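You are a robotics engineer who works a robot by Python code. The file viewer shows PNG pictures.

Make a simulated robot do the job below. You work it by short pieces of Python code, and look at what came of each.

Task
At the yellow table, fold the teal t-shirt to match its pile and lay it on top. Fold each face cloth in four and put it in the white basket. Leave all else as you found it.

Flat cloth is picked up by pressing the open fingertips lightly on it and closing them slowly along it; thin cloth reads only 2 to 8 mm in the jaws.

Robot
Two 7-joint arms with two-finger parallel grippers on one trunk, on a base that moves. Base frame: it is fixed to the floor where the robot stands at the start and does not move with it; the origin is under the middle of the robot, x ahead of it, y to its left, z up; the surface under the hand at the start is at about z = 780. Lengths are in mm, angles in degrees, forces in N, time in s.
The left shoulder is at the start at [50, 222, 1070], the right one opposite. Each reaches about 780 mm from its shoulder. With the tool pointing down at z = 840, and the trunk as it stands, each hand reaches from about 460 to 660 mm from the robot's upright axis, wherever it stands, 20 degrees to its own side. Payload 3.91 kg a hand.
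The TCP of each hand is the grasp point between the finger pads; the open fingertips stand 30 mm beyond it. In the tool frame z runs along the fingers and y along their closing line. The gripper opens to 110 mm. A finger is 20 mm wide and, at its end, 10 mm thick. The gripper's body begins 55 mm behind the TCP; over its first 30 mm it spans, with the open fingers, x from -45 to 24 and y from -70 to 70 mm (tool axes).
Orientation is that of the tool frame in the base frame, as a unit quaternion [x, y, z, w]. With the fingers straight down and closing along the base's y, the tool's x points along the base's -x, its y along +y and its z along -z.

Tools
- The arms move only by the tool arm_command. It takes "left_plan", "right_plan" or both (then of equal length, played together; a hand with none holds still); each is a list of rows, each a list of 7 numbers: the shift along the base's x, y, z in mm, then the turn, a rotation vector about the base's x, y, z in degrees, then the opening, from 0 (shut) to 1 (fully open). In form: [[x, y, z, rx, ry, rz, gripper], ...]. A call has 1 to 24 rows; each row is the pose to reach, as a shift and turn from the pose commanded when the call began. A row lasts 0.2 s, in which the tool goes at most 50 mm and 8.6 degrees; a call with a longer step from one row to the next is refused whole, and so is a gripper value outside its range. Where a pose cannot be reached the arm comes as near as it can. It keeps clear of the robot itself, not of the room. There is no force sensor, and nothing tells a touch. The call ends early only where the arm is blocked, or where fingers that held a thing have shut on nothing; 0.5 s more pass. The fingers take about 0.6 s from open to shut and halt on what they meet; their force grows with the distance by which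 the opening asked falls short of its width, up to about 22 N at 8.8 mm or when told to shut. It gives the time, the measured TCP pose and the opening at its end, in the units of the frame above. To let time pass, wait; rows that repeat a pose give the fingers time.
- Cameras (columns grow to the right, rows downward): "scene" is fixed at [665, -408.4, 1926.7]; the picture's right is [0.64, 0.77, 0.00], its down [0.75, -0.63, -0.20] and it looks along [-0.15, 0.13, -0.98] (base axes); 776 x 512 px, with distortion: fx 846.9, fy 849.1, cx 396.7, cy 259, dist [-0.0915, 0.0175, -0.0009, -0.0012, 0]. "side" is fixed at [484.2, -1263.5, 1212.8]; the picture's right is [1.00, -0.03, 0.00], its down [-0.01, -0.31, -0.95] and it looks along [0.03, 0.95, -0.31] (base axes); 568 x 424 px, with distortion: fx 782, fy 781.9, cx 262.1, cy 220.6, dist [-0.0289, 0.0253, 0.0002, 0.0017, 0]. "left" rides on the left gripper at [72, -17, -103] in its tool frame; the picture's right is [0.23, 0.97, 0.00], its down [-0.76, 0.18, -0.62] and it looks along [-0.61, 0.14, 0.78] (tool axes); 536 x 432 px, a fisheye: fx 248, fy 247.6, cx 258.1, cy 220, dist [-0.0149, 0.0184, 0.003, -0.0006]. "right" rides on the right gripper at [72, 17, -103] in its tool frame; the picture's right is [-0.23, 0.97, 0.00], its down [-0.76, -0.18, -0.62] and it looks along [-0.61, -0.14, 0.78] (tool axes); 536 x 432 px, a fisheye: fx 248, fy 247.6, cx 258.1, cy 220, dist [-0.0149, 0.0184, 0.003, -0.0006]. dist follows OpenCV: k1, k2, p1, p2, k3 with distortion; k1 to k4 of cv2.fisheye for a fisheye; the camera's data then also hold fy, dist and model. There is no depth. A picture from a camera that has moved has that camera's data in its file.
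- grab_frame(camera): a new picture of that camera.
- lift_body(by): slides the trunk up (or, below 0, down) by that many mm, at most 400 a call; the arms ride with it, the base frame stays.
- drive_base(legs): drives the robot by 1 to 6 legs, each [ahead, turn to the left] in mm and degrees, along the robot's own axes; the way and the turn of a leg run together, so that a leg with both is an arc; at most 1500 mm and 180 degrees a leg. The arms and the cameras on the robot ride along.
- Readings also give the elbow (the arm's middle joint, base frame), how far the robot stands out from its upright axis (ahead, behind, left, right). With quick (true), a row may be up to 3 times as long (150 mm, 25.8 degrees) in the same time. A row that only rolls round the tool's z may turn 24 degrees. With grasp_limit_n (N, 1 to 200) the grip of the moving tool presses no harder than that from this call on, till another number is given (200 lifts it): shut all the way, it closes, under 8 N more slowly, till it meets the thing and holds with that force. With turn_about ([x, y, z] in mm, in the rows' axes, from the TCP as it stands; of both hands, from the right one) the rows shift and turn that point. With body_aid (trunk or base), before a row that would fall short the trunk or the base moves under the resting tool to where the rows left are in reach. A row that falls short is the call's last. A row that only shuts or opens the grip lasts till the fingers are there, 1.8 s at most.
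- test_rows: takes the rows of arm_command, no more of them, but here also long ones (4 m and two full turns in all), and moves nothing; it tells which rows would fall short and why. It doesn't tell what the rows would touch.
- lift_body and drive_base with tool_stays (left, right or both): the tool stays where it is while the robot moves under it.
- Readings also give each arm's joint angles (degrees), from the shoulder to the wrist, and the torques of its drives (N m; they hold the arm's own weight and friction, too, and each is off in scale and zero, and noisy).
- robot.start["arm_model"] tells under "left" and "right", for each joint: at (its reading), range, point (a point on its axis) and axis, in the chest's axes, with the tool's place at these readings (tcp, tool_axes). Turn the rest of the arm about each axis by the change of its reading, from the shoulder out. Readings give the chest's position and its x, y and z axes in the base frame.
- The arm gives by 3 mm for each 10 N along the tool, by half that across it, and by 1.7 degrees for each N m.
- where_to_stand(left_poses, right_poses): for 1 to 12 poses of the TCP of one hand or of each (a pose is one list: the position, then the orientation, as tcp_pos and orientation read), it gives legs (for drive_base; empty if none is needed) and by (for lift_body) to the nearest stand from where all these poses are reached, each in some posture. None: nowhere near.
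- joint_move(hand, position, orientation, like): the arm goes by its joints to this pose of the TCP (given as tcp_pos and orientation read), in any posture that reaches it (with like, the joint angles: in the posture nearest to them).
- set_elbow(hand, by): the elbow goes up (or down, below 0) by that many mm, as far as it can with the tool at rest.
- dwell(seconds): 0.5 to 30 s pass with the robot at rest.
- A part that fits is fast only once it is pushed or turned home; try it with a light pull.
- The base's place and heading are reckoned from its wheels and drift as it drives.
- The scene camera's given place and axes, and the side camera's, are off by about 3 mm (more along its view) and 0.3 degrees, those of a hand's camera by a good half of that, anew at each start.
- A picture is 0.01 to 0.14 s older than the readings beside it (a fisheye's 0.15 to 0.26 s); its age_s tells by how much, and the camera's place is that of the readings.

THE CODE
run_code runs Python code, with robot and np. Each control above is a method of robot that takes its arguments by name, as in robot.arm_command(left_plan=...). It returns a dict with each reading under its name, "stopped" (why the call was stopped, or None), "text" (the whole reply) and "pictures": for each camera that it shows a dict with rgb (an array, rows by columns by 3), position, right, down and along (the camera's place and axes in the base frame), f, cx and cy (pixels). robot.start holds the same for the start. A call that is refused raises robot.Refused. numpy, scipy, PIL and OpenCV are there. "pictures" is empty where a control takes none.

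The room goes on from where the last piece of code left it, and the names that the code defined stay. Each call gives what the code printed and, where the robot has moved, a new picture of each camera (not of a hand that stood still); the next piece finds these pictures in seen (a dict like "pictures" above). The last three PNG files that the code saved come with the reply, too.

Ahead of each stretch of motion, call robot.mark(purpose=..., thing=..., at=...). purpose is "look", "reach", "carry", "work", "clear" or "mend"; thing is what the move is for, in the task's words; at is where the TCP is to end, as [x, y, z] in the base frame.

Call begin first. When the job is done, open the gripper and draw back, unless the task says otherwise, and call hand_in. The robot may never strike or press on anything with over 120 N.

Request:
begin()

```text
The code runs in /workdir/runs/start0.
clock: 0.0
left_tcp_pos: [400.8, -47.1, 997.8]
left_orientation: [0.0, 1.0, 0.0, 0.001]
left_finger_gap: 109.9
left_joint angles: [103.6, 5.6, -84.0, 85.4, -77.0, 98.2, -98.5]
left_joint torques: [13.79, 0.43, 6.58, -1.1, 0.04, 0.29, -0.16]
left_elbow: [339.0, 231.0, 1142.0]
right_tcp_pos: [321.2, -375.0, 913.7]
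right_orientation: [0.0, 1.0, 0.0, 0.0]
right_finger_gap: 109.9
right_joint angles: [0.1, 98.3, 2.3, 123.3, 98.3, -87.5, 33.3]
right_joint torques: [5.26, 8.92, 5.14, -0.8, 0.06, 0.04, -0.08]
right_elbow: [70.0, -517.0, 1114.0]
trunk travel left (down, up): [-312.0, 171.0]
robot x, y, heading: [1.8, -3.9, 0.1]
stands out: [450.0, 290.0, 290.0, 580.0]
chest position: [0.0, -0.0, 1069.9]
chest axes: [[1.0, 0.0, 0.0], [0.0, 1.0, 0.0], [0.0, 0.0, 1.0]]
at 0 s; pictures: scene, right, left, side
```

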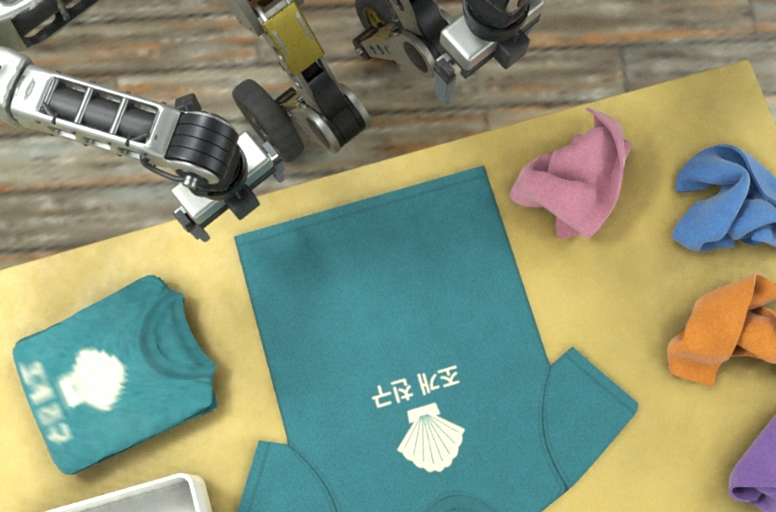

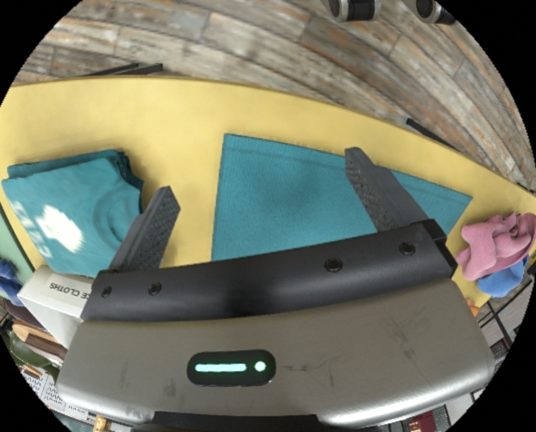

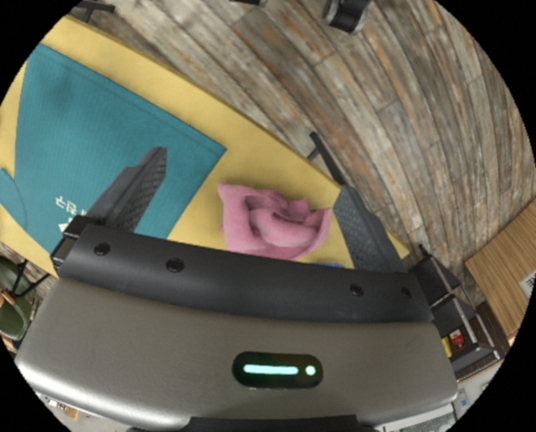

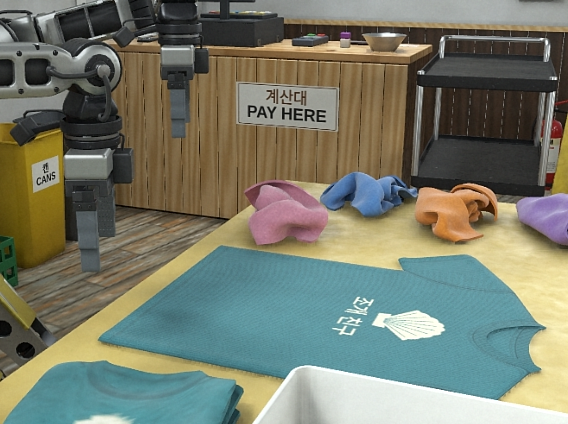

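```python
import numpy as np, cv2, json
from PIL import Image
S=robot.start
print(S.keys())
for k,v in S.items():
    if k not in('pictures','text'): print(k, v)
for c,p in S['pictures'].items():
    print(c,{k:(v if k!='rgb' else v.shape) for k,v in p.items()})
print([m for m in dir(robot) if not m.startswith('_')])
import time
```

```text
dict_keys(['stopped', 'text', 'clock', 'left_tcp_pos', 'left_orientation', 'left_finger_gap', 'left_joint angles', 'left_joint torques', 'left_elbow', 'right_tcp_pos', 'right_orientation', 'right_finger_gap', 'right_joint angles', 'right_joint torques', 'right_elbow', 'trunk travel left (down, up)', 'robot x, y, heading', 'stands out', 'chest position', 'chest axes', 'pictures', 'arm_model'])
stopped None
clock 0.0
left_tcp_pos [400.8, -47.1, 997.8]
left_orientation [0.0, 1.0, 0.0, 0.001]
left_finger_gap 109.9
left_joint angles [103.6, 5.6, -84.0, 85.4, -77.0, 98.2, -98.5]
left_joint torques [13.79, 0.43, 6.58, -1.1, 0.04, 0.29, -0.16]
left_elbow [339.0, 231.0, 1142.0]
right_tcp_pos [321.2, -375.0, 913.7]
right_orientation [0.0, 1.0, 0.0, 0.0]
right_finger_gap 109.9
right_joint angles [0.1, 98.3, 2.3, 123.3, 98.3, -87.5, 33.3]
right_joint torques [5.26, 8.92, 5.14, -0.8, 0.06, 0.04, -0.08]
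right_elbow [70.0, -517.0, 1114.0]
trunk travel left (down, up) [-312.0, 171.0]
robot x, y, heading [1.8, -3.9, 0.1]
stands out [450.0, 290.0, 290.0, 580.0]
chest position [0.0, -0.0, 1069.9]
chest axes [[1.0, 0.0, 0.0], [0.0, 1.0, 0.0], [0.0, 0.0, 1.0]]
arm_model {'left': {'at': [103.62, 5.56, -83.99, 85.4, -77.01, 98.19, -98.49], 'range': [[-66.0, 170.0], [-23.0, 147.0], [-147.0, 147.0], [2.0, 144.0], [-164.0, 164.0], [-115.0, 115.0], [-172.0, 172.0]], 'point': [[50.0, 157.8, 0.0], [50.0, 222.2, 0.0], [136.4, 230.9, 20.9], [339.2, 231.3, 72.2], [371.9, 144.6, 89.9], [400.6, -47.1, 117.8], [400.6, -47.1, 62.8]], 'axis': [[0.0, -1.0, 0.0], [-0.2355, 0.0, 0.9719], [-0.9673, -0.0969, -0.2344], [0.2441, -0.1041, -0.9642], [-0.1463, 0.9789, -0.1428], [0.989, 0.148, 0.0011], [-0.0012, 0.0001, 1.0]], 'slides': [False, False, False, False, False, False, False], 'tcp': [400.8, -47.1, -72.2], 'tool_axes': [[-1.0, -0.0004, -0.0012], [-0.0004, 1.0, -0.0001], [0.0012, -0.0001, -1.0]]}, 'right': {'at': [0.11, 98.28, 2.31, 123.34, 98.27, -87.47, 33.29], 'range': [[-66.0, 170.0], [-23.0, 147.0], [-147.0, 147.0], [2.0, 144.0], [-164.0, 164.0], [-115.0, 115.0], [-172.0, 172.0]], 'point': [[50.0, -157.8, 0.0], [50.0, -222.2, 0.0], [50.0, -310.6, 12.8], [69.9, -516.6, 43.7], [157.8, -482.5, 42.5], [321.3, -375.1, 33.8], [321.3, -375.0, -21.2]], 'axis': [[0.0, -1.0, 0.0], [-1.0, 0.0, -0.0019], [-0.0003, -0.9896, 0.1439], [-0.0421, 0.1438, 0.9887], [0.8348, 0.5487, -0.0442], [0.5492, -0.8357, -0.0005], [-0.0004, 0.0003, -1.0]], 'slides': [False, False, False, False, False, False, False], 'tcp': [321.2, -375.0, -156.2], 'tool_axes': [[-1.0, -0.0005, 0.0004], [-0.0005, 1.0, 0.0003], [-0.0004, 0.0003, -1.0]]}}
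scene {'position': array([ 665. , -408.4, 1926.7]), 'right': array([0.6421, 0.7666, 0.    ]), 'down': array([ 0.7512, -0.6292, -0.1994]), 'along': array([-0.1528,  0.128 , -0.9799]), 'f': 846.9, 'cx': 396.7, 'cy': 259.0, 'fy': 849.1, 'dist': array([-0.0915,  0.0175, -0.0009, -0.0012,  0.    ]), 'model': 'radial', 'age_s': 0.036, 'rgb': (512, 776, 3)}
right {'position': array([ 248.2, -357.7, 1016.5]), 'right': array([2.252e-01, 9.744e-01, 3.000e-04]), 'down': array([ 0.762 , -0.1764,  0.623 ]), 'along': array([ 0.6071, -0.1399, -0.7822]), 'f': 248.0, 'cx': 258.1, 'cy': 220.0, 'fy': 247.6, 'dist': array([-0.0149,  0.0184,  0.003 , -0.0006]), 'model': 'fisheye', 'age_s': 0.167, 'rgb': (432, 536, 3)}
left {'position': array([ 329.4,  -63.8, 1100.1]), 'right': array([-2.294e-01,  9.734e-01, -4.000e-04]), 'down': array([0.7602, 0.1794, 0.6245]), 'along': array([ 0.6079,  0.1429, -0.7811]), 'f': 248.0, 'cx': 258.1, 'cy': 220.0, 'fy': 247.6, 'dist': array([-0.0149,  0.0184,  0.003 , -0.0006]), 'model': 'fisheye', 'age_s': 0.248, 'rgb': (432, 536, 3)}
side {'position': array([  484.2, -1263.5,  1212.8]), 'right': array([ 0.9995, -0.032 ,  0.    ]), 'down': array([-0.0099, -0.3081, -0.9513]), 'along': array([ 0.0304,  0.9508, -0.3082]), 'f': 782.0, 'cx': 262.1, 'cy': 220.6, 'fy': 781.9, 'dist': array([-0.0289,  0.0253,  0.0002,  0.0017,  0.    ]), 'model': 'radial', 'age_s': 0.018, 'rgb': (424, 568, 3)}
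['Refused', 'start']
at 0 s; pictures: none, as the robot has not moved
```

```python
def cam_R(p): return np.array([p['right'],p['down'],p['along']],float)
def Kof(p): return np.array([[p['f'],0,p['cx']],[0,p.get('fy',p['f']),p['cy']],[0,0,1.]])
def proj(p,P):
    P=np.atleast_2d(np.array(P,float)); X=(P-p['position'])@cam_R(p).T
    d=np.array(p['dist'],float)
    if p['model']=='fisheye':
        r=np.hypot(X[:,0],X[:,1]); th=np.arctan2(r,X[:,2])
        td=th*(1+d[0]*th**2+d[1]*th**4+d[2]*th**6+d[3]*th**8)
        s=td/np.maximum(r,1e-9)
        return np.c_[p['f']*X[:,0]*s+p['cx'],p['fy']*X[:,1]*s+p['cy']]
    x=X[:,0]/X[:,2]; y=X[:,1]/X[:,2]; r2=x*x+y*y
    k=1+d[0]*r2+d[1]*r2**2+d[4]*r2**3
    xd=x*k+2*d[2]*x*y+d[3]*(r2+2*x*x); yd=y*k+d[2]*(r2+2*y*y)+2*d[3]*x*y
    out=np.c_[p['f']*xd+p['cx'],p['fy']*yd+p['cy']]
    out[(X[:,2]<=0)|(r2>1.2)]=-1e4
    return out
def ray(p,uv):
    uv=np.atleast_2d(np.array(uv,float)); d=np.array(p['dist'],float)
    if p['model']=='fisheye':
        x=(uv[:,0]-p['cx'])/p['f']; y=(uv[:,1]-p['cy'])/p['fy']; td=np.hypot(x,y); th=td.copy()
        for i in range(20):
            f=th*(1+d[0]*th**2+d[1]*th**4+d[2]*th**6+d[3]*th**8)-td
            df=1+3*d[0]*th**2+5*d[1]*th**4+7*d[2]*th**6+9*d[3]*th**8
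            th-=f/df
        s=np.sin(th)/np.maximum(td,1e-9); X=np.c_[x*s,y*s,np.cos(th)]
    else:
        n=cv2.undistortPoints(uv.reshape(-1,1,2),Kof(p),d).reshape(-1,2); X=np.c_[n,np.ones(len(n))]
    D=X@cam_R(p); return D/np.linalg.norm(D,axis=1)[:,None]
def onz(p,uv,z=780):
    D=ray(p,uv); t=(z-p['position'][2])/D[:,2]; return p['position']+D*t[:,None]
def tri(*obs):
    A=np.zeros((3,3)); b=np.zeros(3)
    for p,uv in obs:
        d=ray(p,uv)[0]; M=np.eye(3)-np.outer(d,d); A+=M; b+=M@p['position']
    X=np.linalg.solve(A,b)
    return X.round(1),[np.round(proj(p,X)[0]-uv,1) for p,uv in obs]
def save(name,img): Image.fromarray(img).save(name)
def crop(p,box,s=3,name=None):
    x0,y0,x1,y1=box; im=cv2.resize(p['rgb'][y0:y1,x0:x1],None,fx=s,fy=s,interpolation=cv2.INTER_CUBIC)
    if name: save(name,im)
    return im
def topmap(p,z=780,xr=(150,1250),yr=(-1100,400),s=0.8,grid=100,name=None):
    # image: up=+x, left=+y
    xs=np.arange(xr[1],xr[0],-1/s); ys=np.arange(yr[1],yr[0],-1/s)
    Y,X=np.meshgrid(ys,xs); uv=proj(p,np.c_[X.ravel(),Y.ravel(),np.full(X.size,z)])
    im=cv2.remap(p['rgb'],uv[:,0].reshape(X.shape).astype('f4'),uv[:,1].reshape(X.shape).astype('f4'),cv2.INTER_CUBIC)
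    if grid:
        ov=im.copy()
        for x in range(int(np.ceil(xr[0]/grid))*grid,xr[1],grid):
            r=int((xr[1]-x)*s); cv2.line(ov,(0,r),(im.shape[1],r),(255,255,255),1); cv2.putText(im,str(x),(2,r-2),0,0.45,(255,0,0),1); cv2.putText(ov,str(x),(2,r-2),0,0.45,(255,0,0),1)
        for y in range(int(np.ceil(yr[0]/grid))*grid,yr[1],grid):
            c=int((yr[1]-y)*s); cv2.line(ov,(c,0),(c,im.shape[0]),(255,255,255),1); cv2.putText(im,str(y),(c+2,12),0,0.45,(255,0,0),1); cv2.putText(ov,str(y),(c+2,12),0,0.45,(255,0,0),1)
        im=cv2.addWeighted(im,0.7,ov,0.3,0)
    if name: save(name,im)
    return im
P0=S['pictures']
topmap(P0['scene'],name='a.png')
topmap(P0['side'],name='b.png')
crop(P0['scene'],(0,240,260,512),4,'c.png')
print(tri((P0['scene'],(235,237)),(P0['side'],(98,339)),(P0['right'],(224,133)),(P0['left'],(41,43))))
print(tri((P0['scene'],(484,166)),(P0['side'],(220,246)),(P0['right'],(473,197)),(P0['left'],(226,149))))
```

```text
(array([ 318.7, -405.6,  779.3]), [array([ 3.7, -1.9]), array([4.8, 5.3]), array([3.1, 1.1]), array([-5.7, -4.8])])
(array([459.9, -77.9, 785.1]), [array([-1.1, -2.5]), array([3.4, 0.6]), array([0.4, 1.4]), array([-0.1, -2.8])])
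at 0 s; pictures: a.png, b.png, c.png
```

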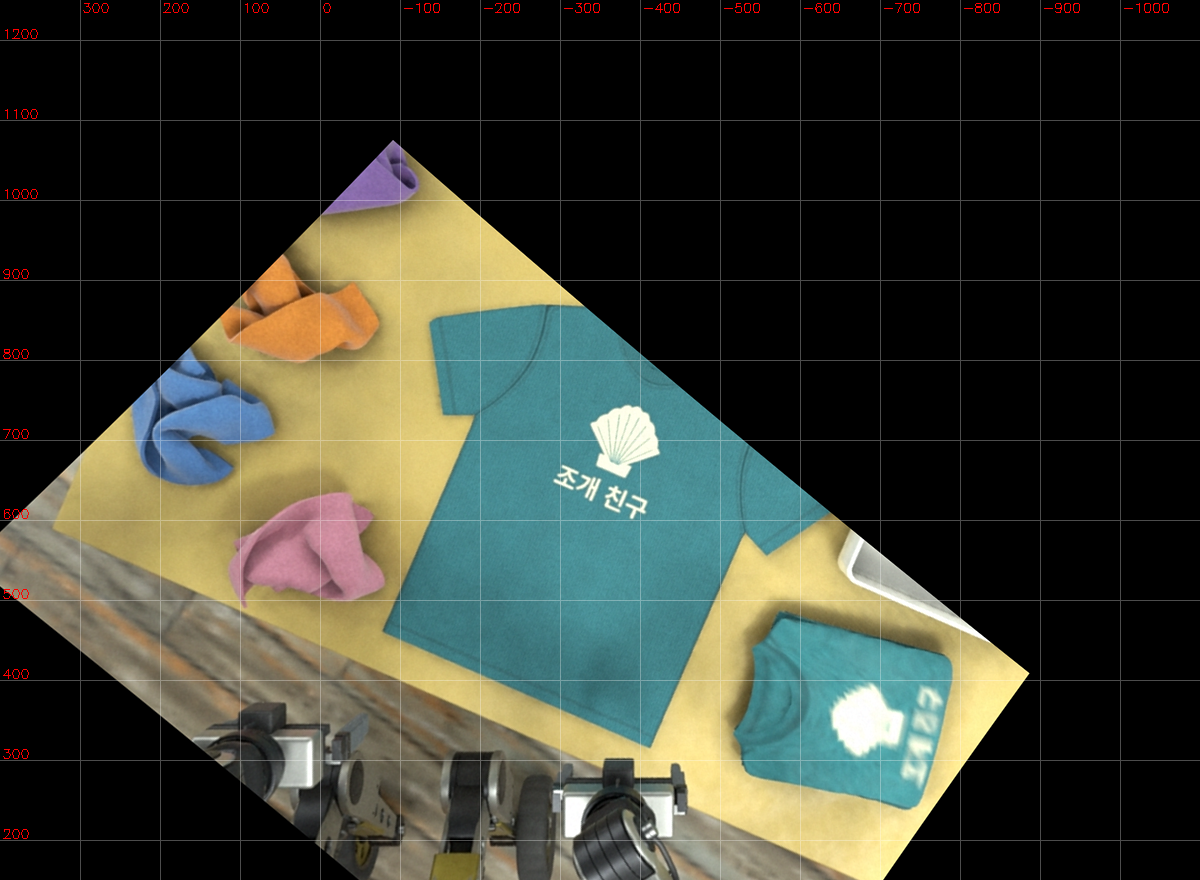

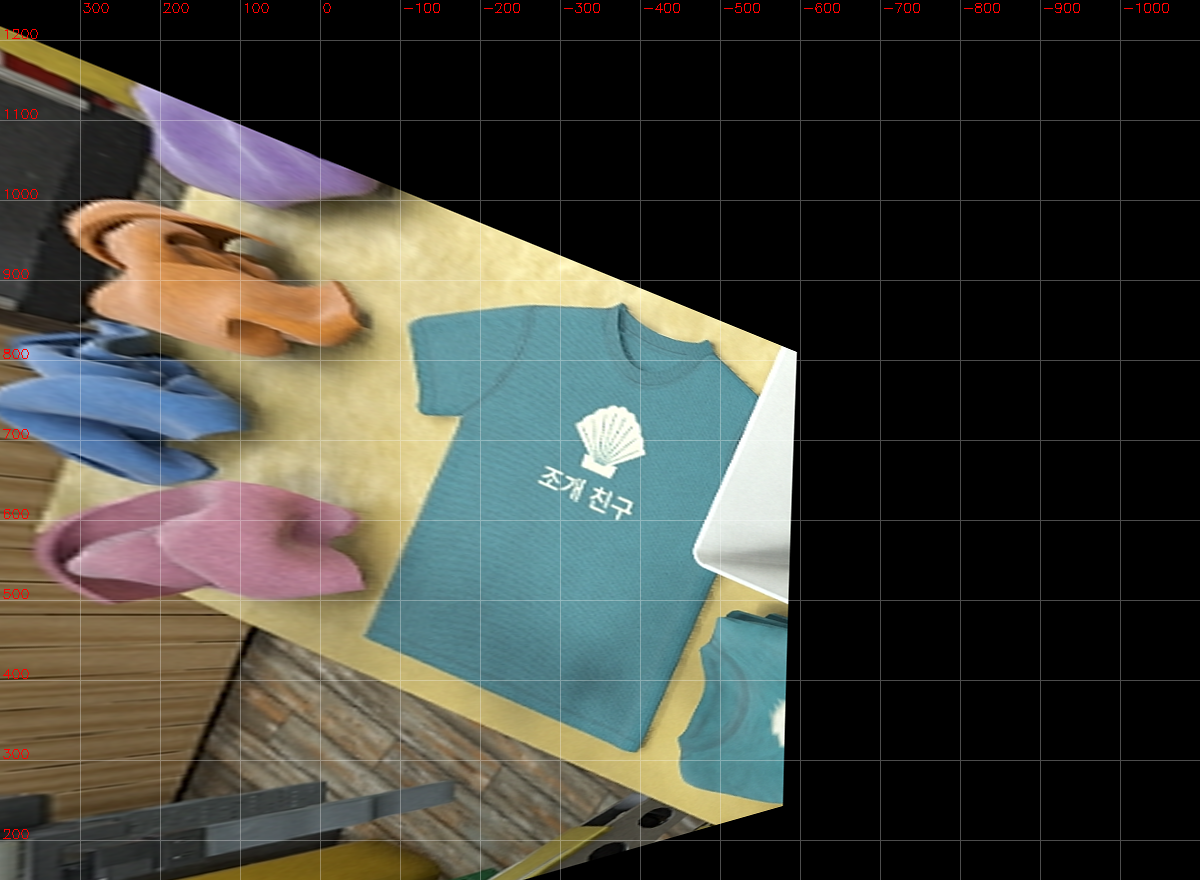

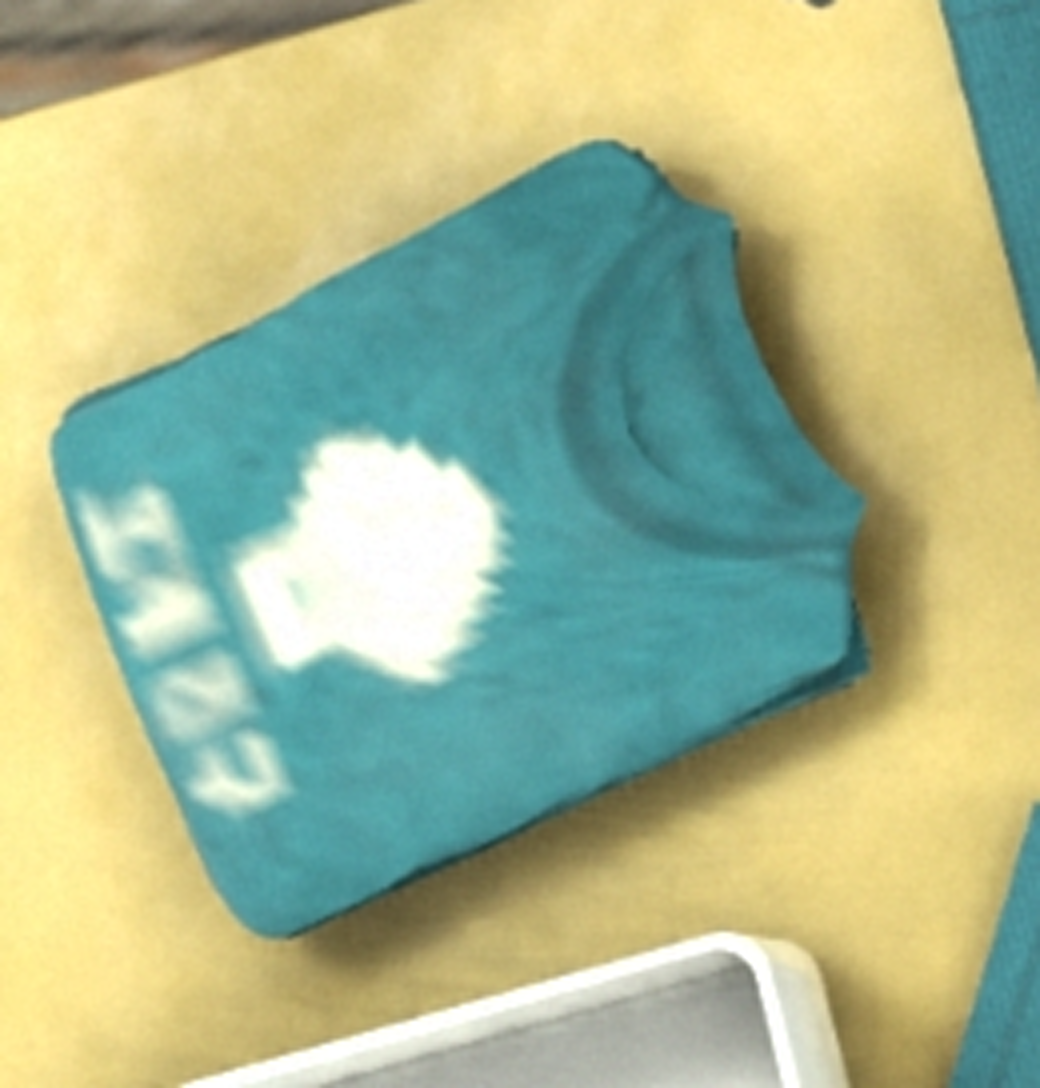

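```python
save('a.png',cv2.resize(P0['right']['rgb'][::-1,::-1].copy(),None,fx=2.5,fy=2.5,interpolation=cv2.INTER_CUBIC))
save('b.png',cv2.resize(P0['left']['rgb'][::-1,::-1].copy(),None,fx=2.5,fy=2.5,interpolation=cv2.INTER_CUBIC))
save('c.png',cv2.resize(P0['side']['rgb'],None,fx=2.5,fy=2.5,interpolation=cv2.INTER_CUBIC))
```

```text
at 0 s; pictures: a.png, b.png, c.png
```

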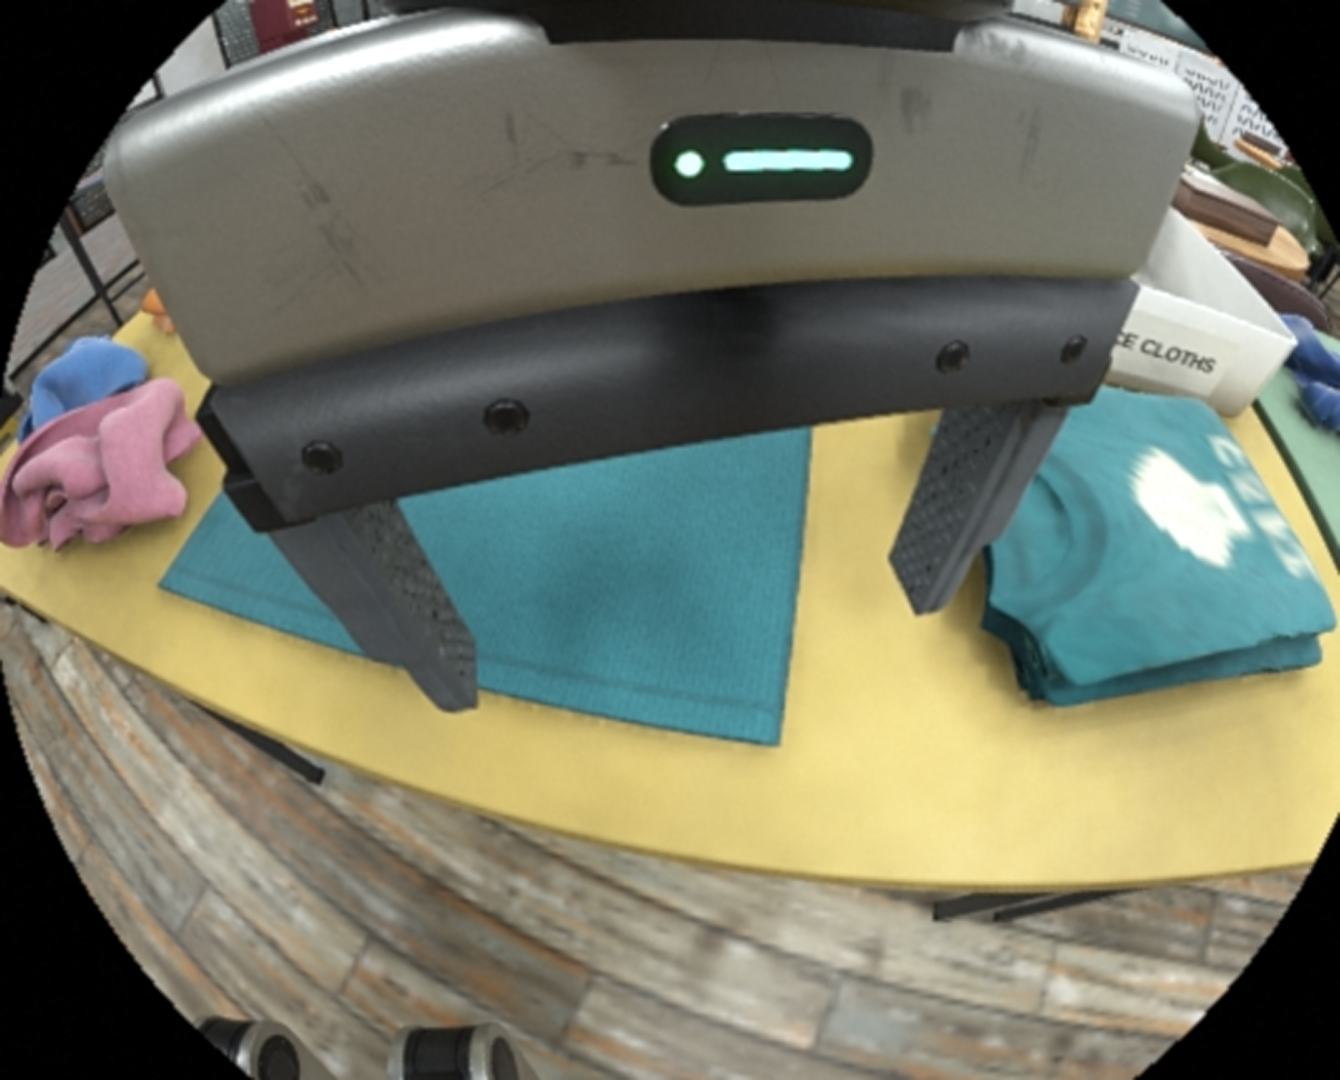

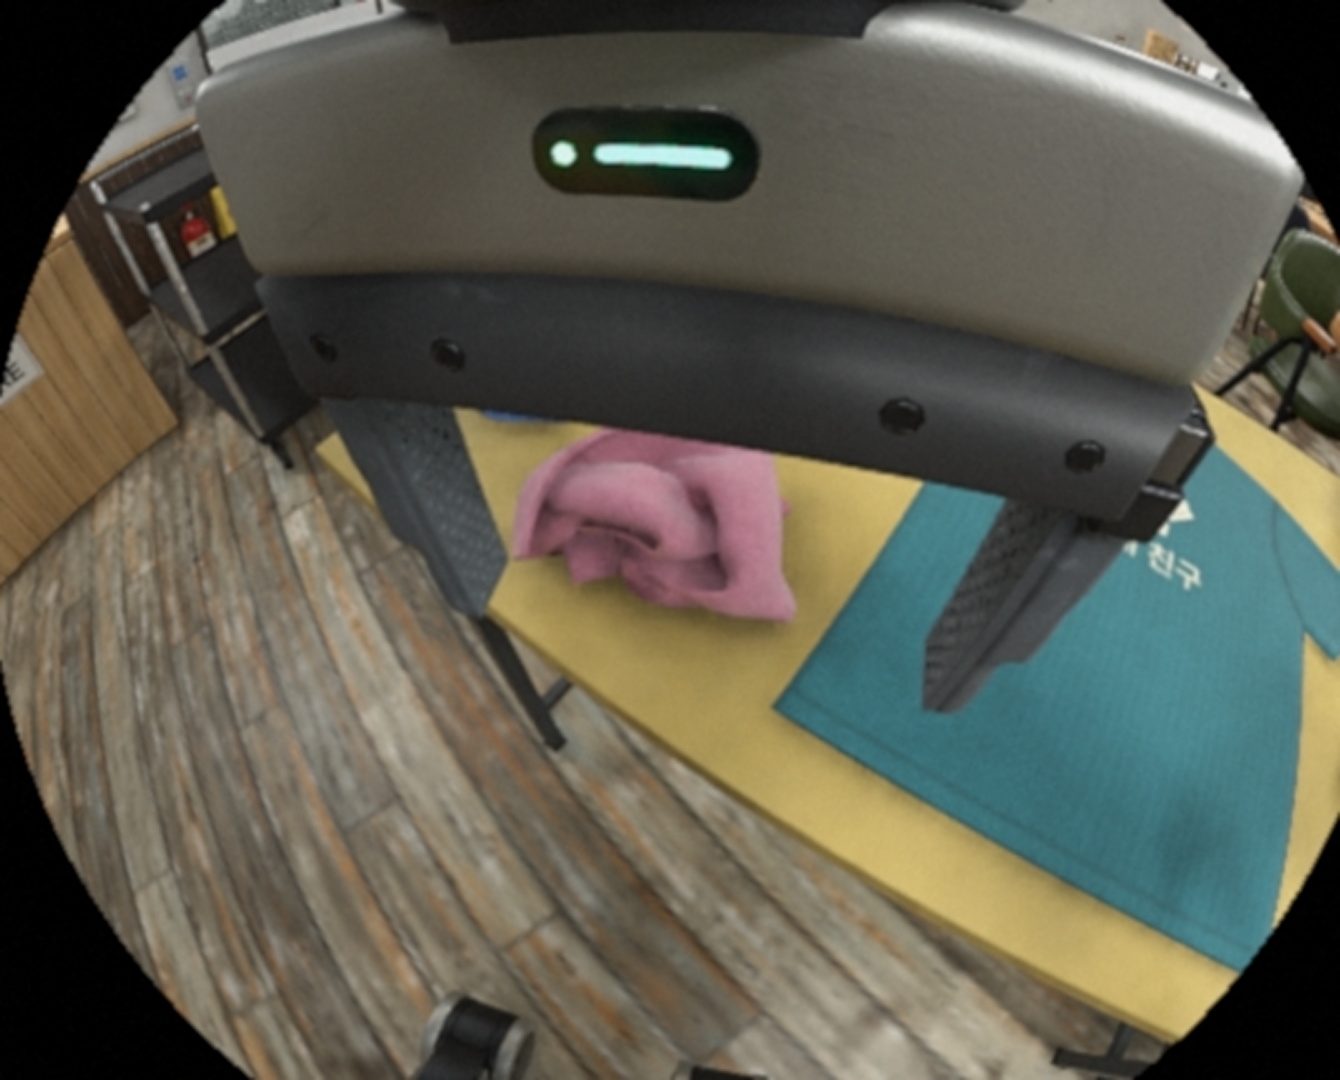

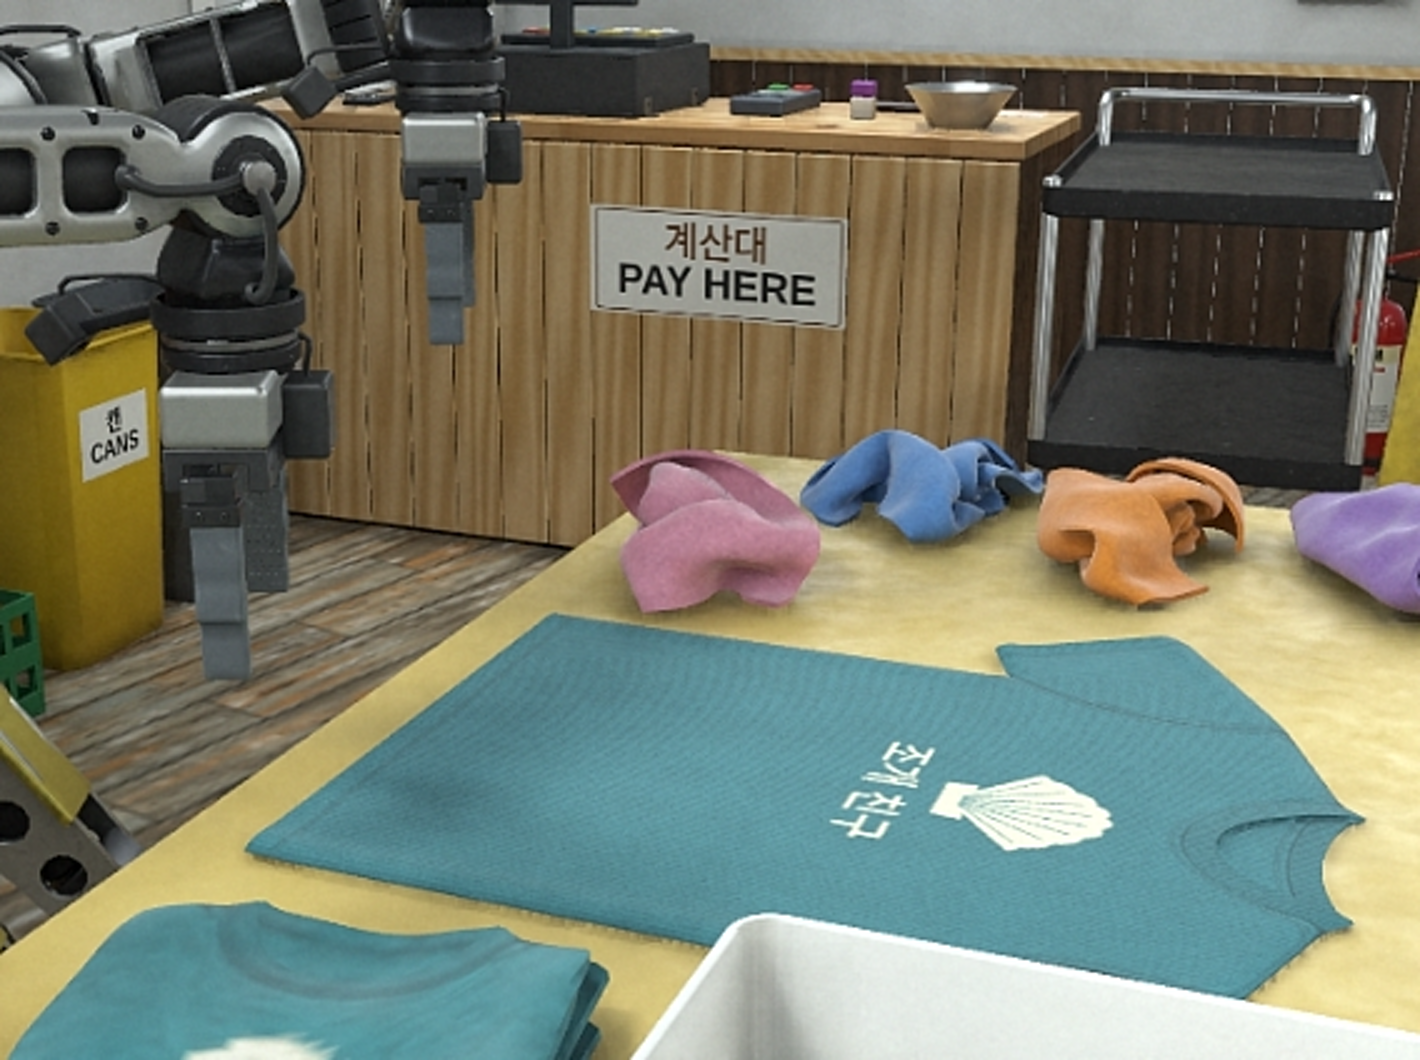

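```python
sc,sd,rr,ll=P0['scene'],P0['side'],P0['right'],P0['left']
def up(u,v,s=2.5): return ((u+0.5)/s-0.5,(v+0.5)/s-0.5)
def upf(u,v,s=2.5): a=up(u,v,s); return (535-a[0],431-a[1])
print('table edge',onz(sc,[(0,268),(300,186),(500,129),(749,59),(775,118)],780))
print('hemR',tri((sc,(234.5,237)),(sd,up(245,849)),(rr,upf(780,745))))
print('hemL',tri((sc,(484,166)),(sd,up(553,613)),(rr,upf(160,585)),(ll,upf(775,708))))
print('sleeveL a',tri((sc,(573,347)),(sd,up(997,647))))
print('sleeveL b',tri((sc,(638,405)),(sd,up(1172,637))))
print('tableL corner',tri((sc,(749,59)),(ll,upf(315,447))))
print('basket corner',tri((sc,(188,475)),(sd,up(755,915))))
print('pile collar1',tri((sc,(183,293)),(sd,up(265,902)),(rr,upf(985,545))))
print('pile collar2',tri((sc,(216,364)),(sd,up(500,927))))
print('pile corner',tri((sc,(211,405)),(sd,up(588,952))))
crop(sc,(200,0,480,200),4,'a.png')
crop(sd,(0,240,140,400),6,'b.png')
crop(sc,(490,40,776,512),2.5,'c.png')
```

```text
table edge [[ 138.54669212 -694.09430083  780.        ]
 [ 318.55192564 -295.8159041   780.        ]
 [ 436.0089335   -23.63066274  780.        ]
 [ 590.79732352  336.53001131  780.        ]
 [ 680.98921849  300.43187505  780.        ]]
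hemR (array([ 315.8, -409.5,  786.3]), [array([-0.2, -2.7]), array([1.9, 1.2]), array([-1.7,  1.4])])
hemL (array([460.2, -79.1, 785.5]), [array([-1.5, -1.9]), array([2.7, 1.7]), array([1.7, 1.5]), array([-0.3, -1.7])])
sleeveL a (array([ 730.5, -154.7,  790.3]), [array([-1. , -1.7]), array([1.8, 0.1])])
sleeveL b (array([ 843.9, -139.1,  789.8]), [array([-1.3, -2.5]), array([ 2.5, -0. ])])
tableL corner (array([591. , 336. , 780.3]), [array([-0. ,  0.3]), array([0.1, 0. ])])
basket corner (array([ 541.3, -638.1,  872.6]), [array([-0.7, -1.1]), array([1.8, 0.2])])
pile collar1 (array([ 349.4, -512. ,  821. ]), [array([1.2, 2.6]), array([ 7.4, -6.1]), array([ -5.7, -10. ])])
pile collar2 (array([ 444.4, -535.4,  812.7]), [array([-1. , -1.2]), array([1.9, 0.3])])
pile corner (array([ 482.4, -571.9,  820.8]), [array([-1.5, -2.1]), array([3.3, 0.5])])
at 0 s; pictures: a.png, b.png, c.png
```

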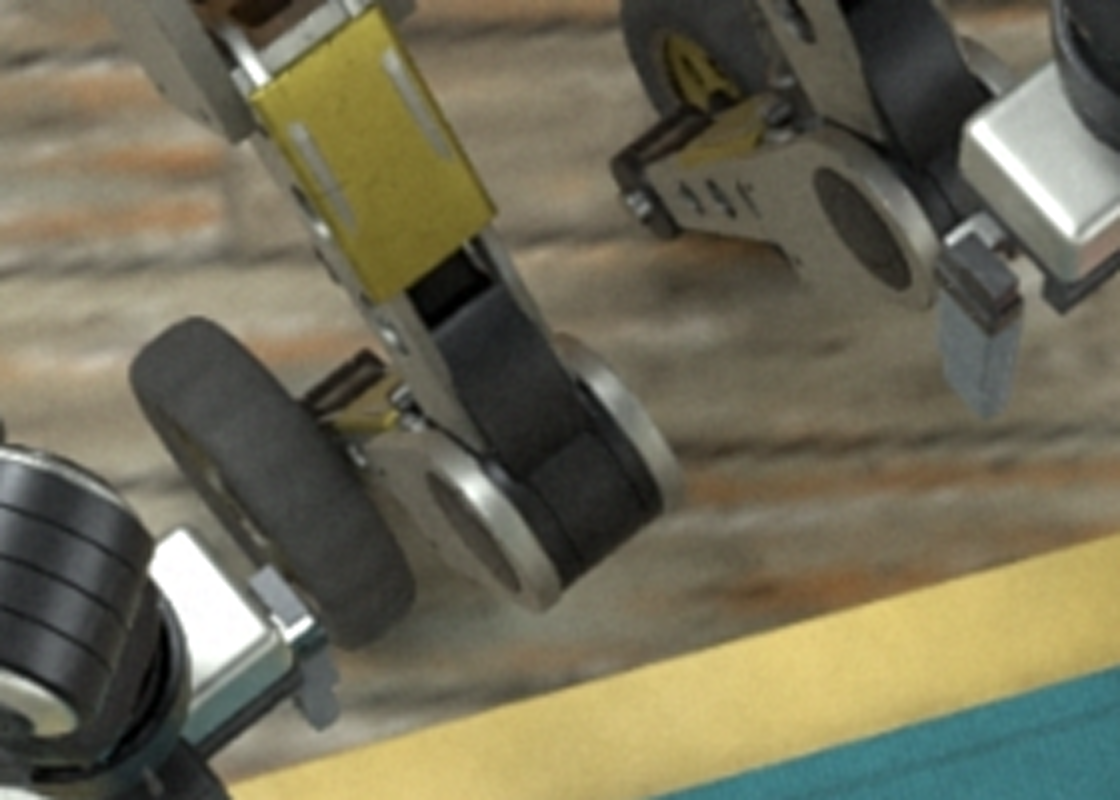

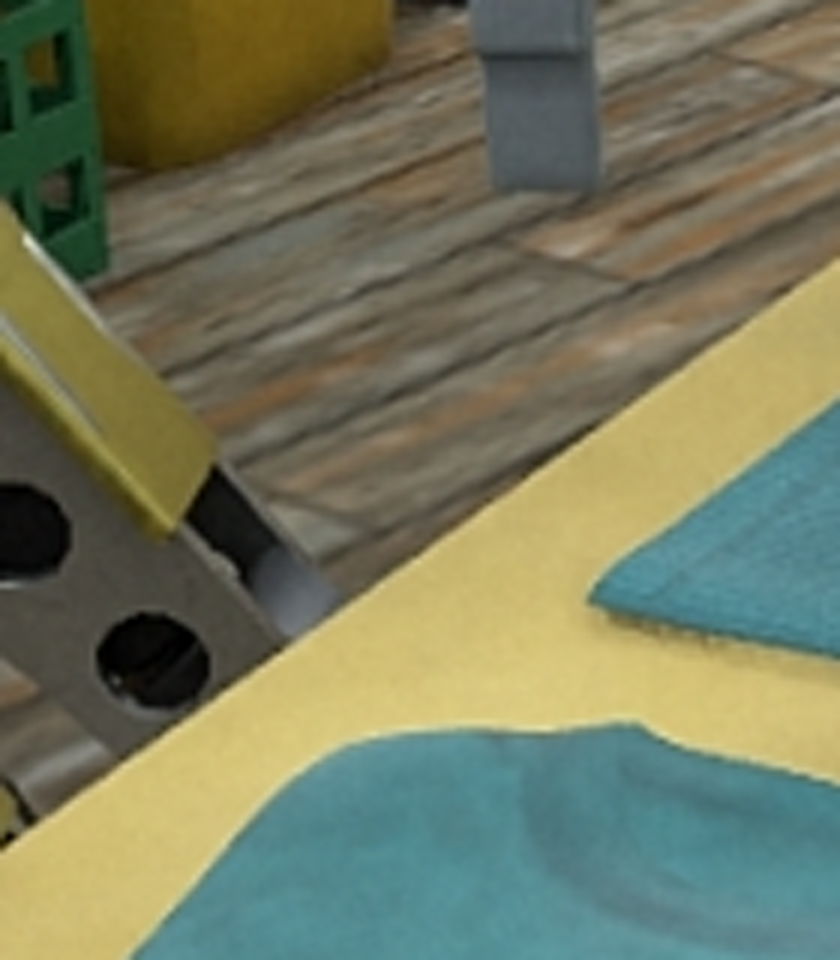

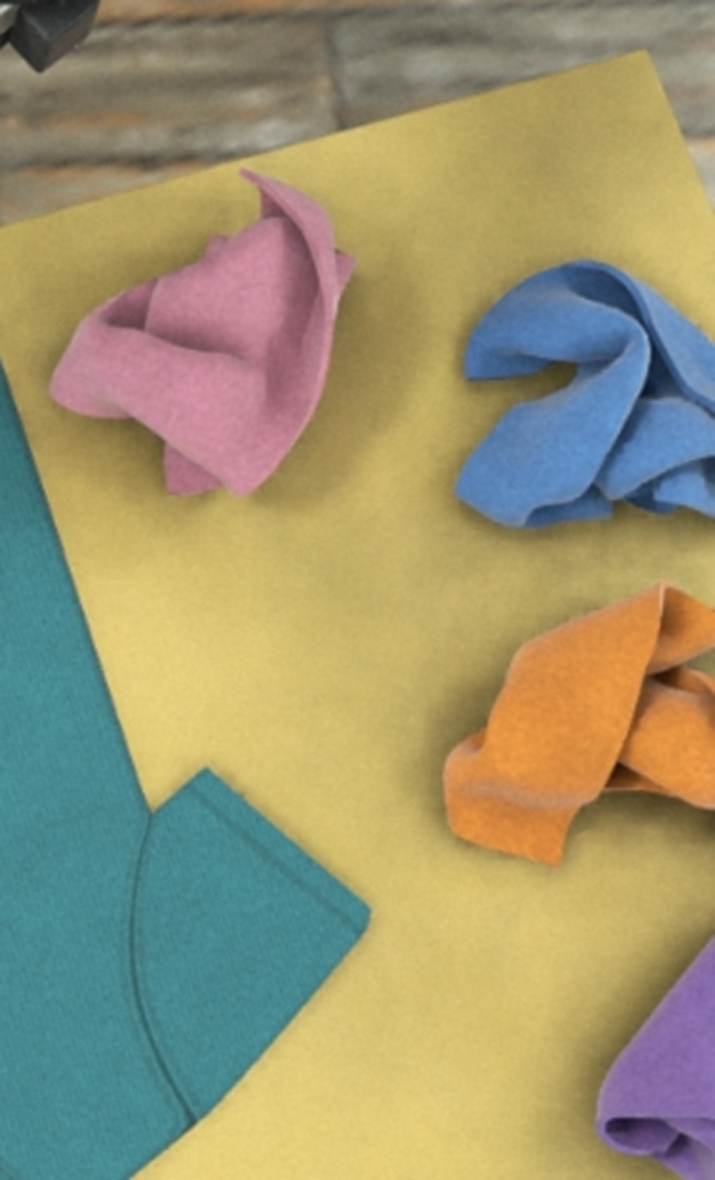

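```python
print(tri((sc,(295,75)),(sd,(27.5,330))), tri((sc,(324,53)),(sd,(36.3,315.8))))
print(tri((sc,(263,23)),(sd,(-20,270))))
E=onz(sc,[(0,268),(300,186),(500,129),(749,59)],780)
d=E[-1,:2]-E[0,:2]; TH=np.degrees(np.arctan2(-d[0],d[1])); print(TH)
c_,s_=np.cos(np.radians(TH)),np.sin(np.radians(TH))
RT=np.array([[c_,-s_,0],[s_,c_,0],[0,0,1.]])  # table->base
def T2B(P): return np.array(P,float)@RT.T
def B2T(P): return np.array(P,float)@RT
print(B2T(E).round(1))
def tmap(p,z=780,ur=(300,1250),vr=(-750,650),s=0.9,grid=100,name=None):
    xs=np.arange(ur[1],ur[0],-1/s); ys=np.arange(vr[1],vr[0],-1/s)
    Y,X=np.meshgrid(ys,xs); uv=proj(p,T2B(np.c_[X.ravel(),Y.ravel(),np.full(X.size,z)]))
    im=cv2.remap(p['rgb'],uv[:,0].reshape(X.shape).astype('f4'),uv[:,1].reshape(X.shape).astype('f4'),cv2.INTER_CUBIC)
    if grid:
        ov=im.copy()
        for x in range(int(np.ceil(ur[0]/grid))*grid,int(ur[1]),grid):
            r=int(round((ur[1]-x)*s)); cv2.line(ov,(0,r),(im.shape[1],r),(255,255,255),1)
            for q in (im,ov): cv2.putText(q,str(x),(2,r-2),0,0.45,(255,0,0),1)
        for y in range(int(np.ceil(vr[0]/grid))*grid,int(vr[1]),grid):
            c=int(round((vr[1]-y)*s)); cv2.line(ov,(c,0),(c,im.shape[0]),(255,255,255),1)
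            for q in (im,ov): cv2.putText(q,str(y),(c+2,12),0,0.45,(255,0,0),1)
        im=cv2.addWeighted(im,0.7,ov,0.3,0)
    if name: save(name,im)
    return im
tmap(sc,786,name='a.png')
tmap(sc,818,ur=(420,820),vr=(-650,-250),s=2.5,grid=50,name='b.png')
tmap(sd,788,ur=(420,1020),vr=(-400,300),s=1.5,grid=50,name='c.png')
# table legs on the floor
print('leg L',B2T(onz(ll,[upf(558,747)],0)),'leg R',B2T(onz(rr,[upf(935,912),upf(1000,915)],0)),B2T(onz(ll,[upf(1058,1058)],0)),B2T(onz(rr,[upf(320,778)],0)))
print('table right edge',B2T(onz(rr,[upf(1255,410),upf(1335,570)],780)))
print('basket',B2T(onz(rr,[upf(1295,340),upf(1140,290),upf(1170,212)],873)),B2T(onz(rr,[upf(1240,412)],780)),B2T(onz(sc,[(188,475),(50,510),(212,510)],873)),B2T(onz(sd,[up(755,915),up(1415,1030),up(635,1058)],873)))
print('far edge',B2T(onz(ll,[upf(1200,385),upf(1335,470)],780)))
```

```text
(array([ 155.3, -181.1,  694. ]), [array([3.6, 3.9]), array([-5.3, -1.5])]) (array([ 154.2, -122.5,  690.4]), [array([3.5, 3.9]), array([-5. , -1.5])])
(array([  98.9, -184.3,  792.6]), [array([2.3, 2.4]), array([-3.2, -1.1])])
-23.692457279997555
[[ 405.8 -579.9  780. ]
 [ 410.6 -142.9  780. ]
 [ 408.8  153.6  780. ]
 [ 405.8  545.6  780. ]]
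leg L [[462.91750532 489.33184653   0.        ]] leg R [[ 4.63232299e+02 -6.05325923e+02  1.13686838e-13]
 [ 4.59805399e+02 -7.24302623e+02  0.00000000e+00]] [[ 468.22320198 -614.6952058     0.        ]] [[459.92777465 489.27616388   0.        ]]
table right edge [[ 781.34263128 -659.91248212  780.        ]
 [ 603.80798688 -654.01042075  780.        ]]
basket [[ 743.59722375 -615.33224098  873.        ]
 [ 729.75156212 -453.17300196  873.        ]
 [ 972.11024095 -602.41333074  873.        ]] [[ 769.58308018 -632.68644831  780.        ]] [[ 753.7130728  -366.22707227  873.        ]
 [ 748.99826971 -541.35255908  873.        ]
 [ 801.9945899  -348.13515574  873.        ]] [[ 750.71355309 -367.74336596  873.        ]
 [ 973.18607424 -361.49631468  873.        ]
 [ 746.16095279 -469.55504498  873.        ]]
far edge [[1064.02216186 -119.43016397  780.        ]
 [1071.33297415 -338.67219476  780.        ]]
at 0 s; pictures: a.png, b.png, c.png
```

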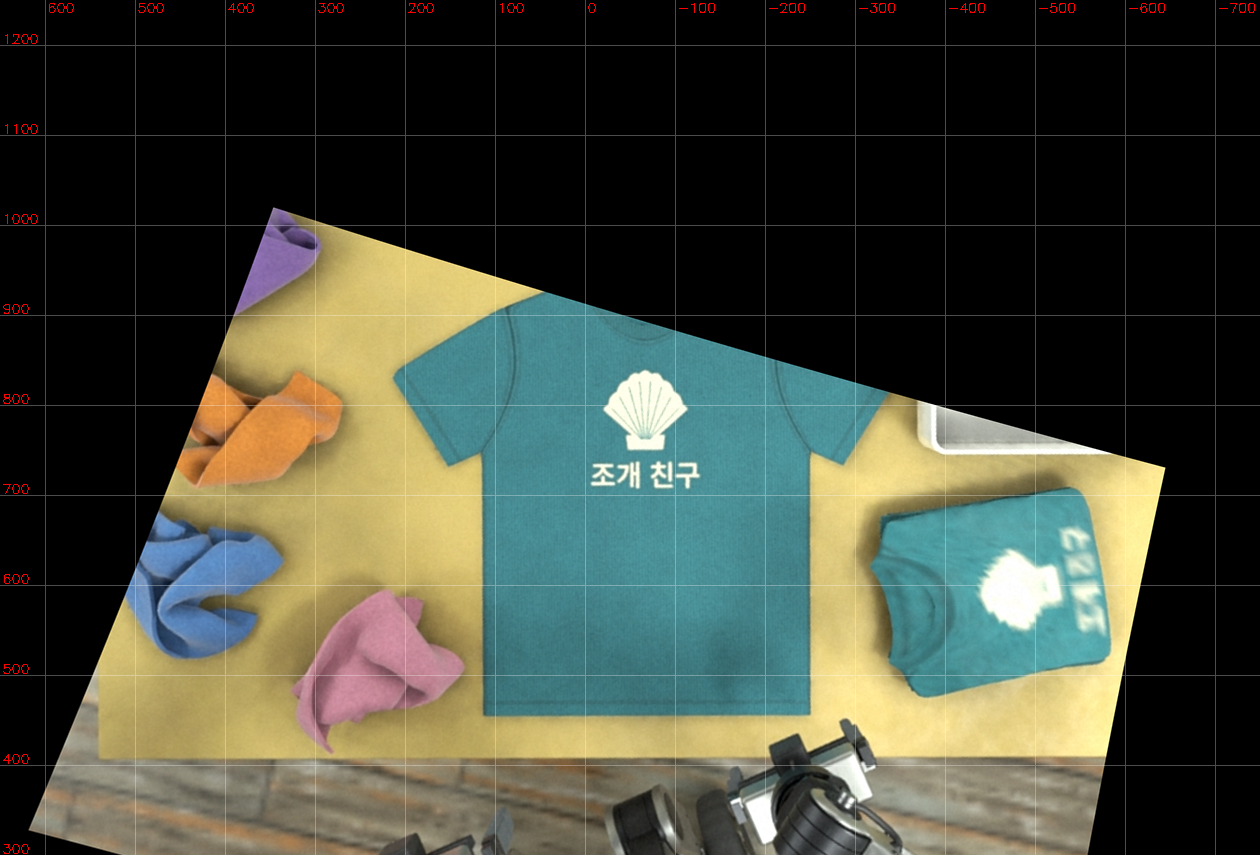

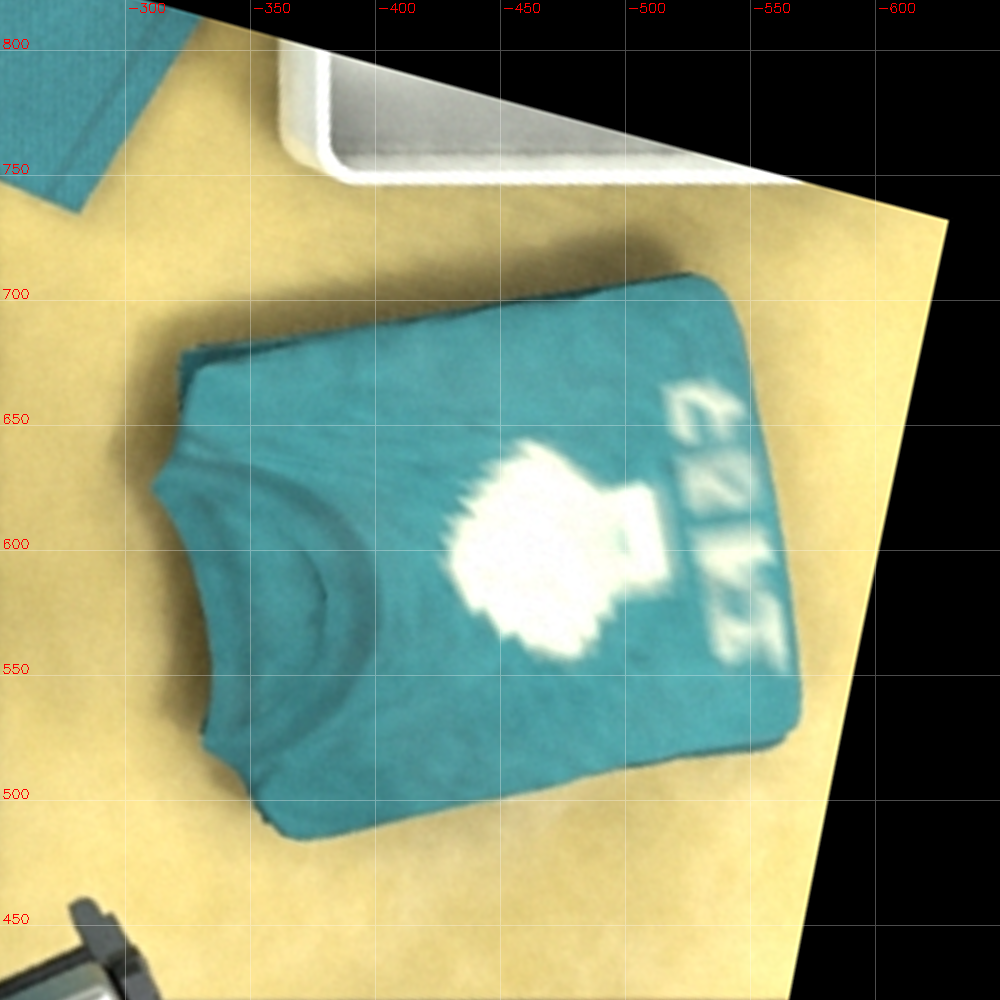

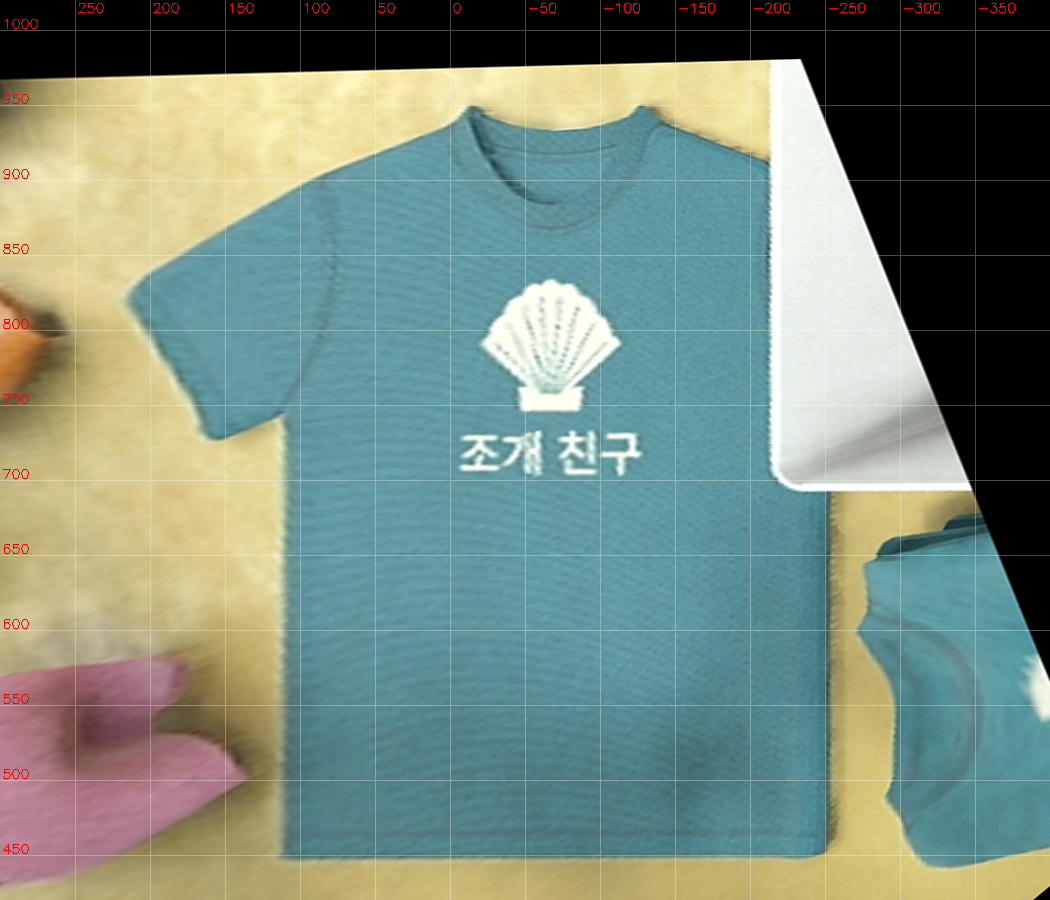

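```python
from scipy.spatial.transform import Rotation as Rot, Slerp
from scipy.optimize import least_squares
AM=S['arm_model']
def fk(hand,q,full=False):
    m=AM[hand]; T=np.eye(4); pts=[]
    for i in range(7):
        a=np.array(m['axis'][i]); a/=np.linalg.norm(a); p=np.array(m['point'][i])
        pts.append(T[:3,:3]@p+T[:3,3])
        R=Rot.from_rotvec(a*np.radians(q[i]-m['at'][i])).as_matrix(); Ti=np.eye(4); Ti[:3,:3]=R; Ti[:3,3]=p-R@p; T=T@Ti
    pos=T[:3,:3]@np.array(m['tcp'])+T[:3,3]; R=T[:3,:3]@np.array(m['tool_axes']).T
    return (pos,R,pts) if full else (pos,R)
RD=np.diag([-1.,1,-1])
def Rz(a): return Rot.from_euler('z',a,degrees=True).as_matrix()
def Ry(a): return Rot.from_euler('y',a,degrees=True).as_matrix()
def Rx(a): return Rot.from_euler('x',a,degrees=True).as_matrix()
def ori(yaw=0,fwd=0,side=0):
    # yaw about z; fwd: fingers lean to point ahead (about closing line); side: fingers lean to point left (about tool x)
    return Rz(yaw)@Rx(side)@Ry(-fwd)@RD
print(ori(0,45,0)[:,2],ori(0,0,30)[:,2])
def quat(R): return Rot.from_matrix(R).as_quat()
print('wheel',onz(sc,[(238,88),(262,80),(285,160),(303,143)],130))
def reach(hand,p,R):
    pose=[list(map(float,list(p)+list(quat(R))))]
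    try:
        r=robot.where_to_stand(**{hand+'_poses':pose})
    except robot.Refused as e: return str(e)
    return r
print(reach('right',[240,95,812],ori()))
```

```text
[ 0.70710678  0.         -0.70710678] [ 0.         0.5       -0.8660254]
wheel [[-149.5922758  -196.15412226  130.        ]
 [-129.55212842 -142.43299293  130.        ]
 [  53.78157043 -220.20549178  130.        ]
 [  48.57842513 -164.79860812  130.        ]]
{'stopped': None, 'text': 'legs: []\nby: 0.0', 'legs': [], 'by': 0.0, 'pictures': {}}
at 0 s; pictures: scene, side
```

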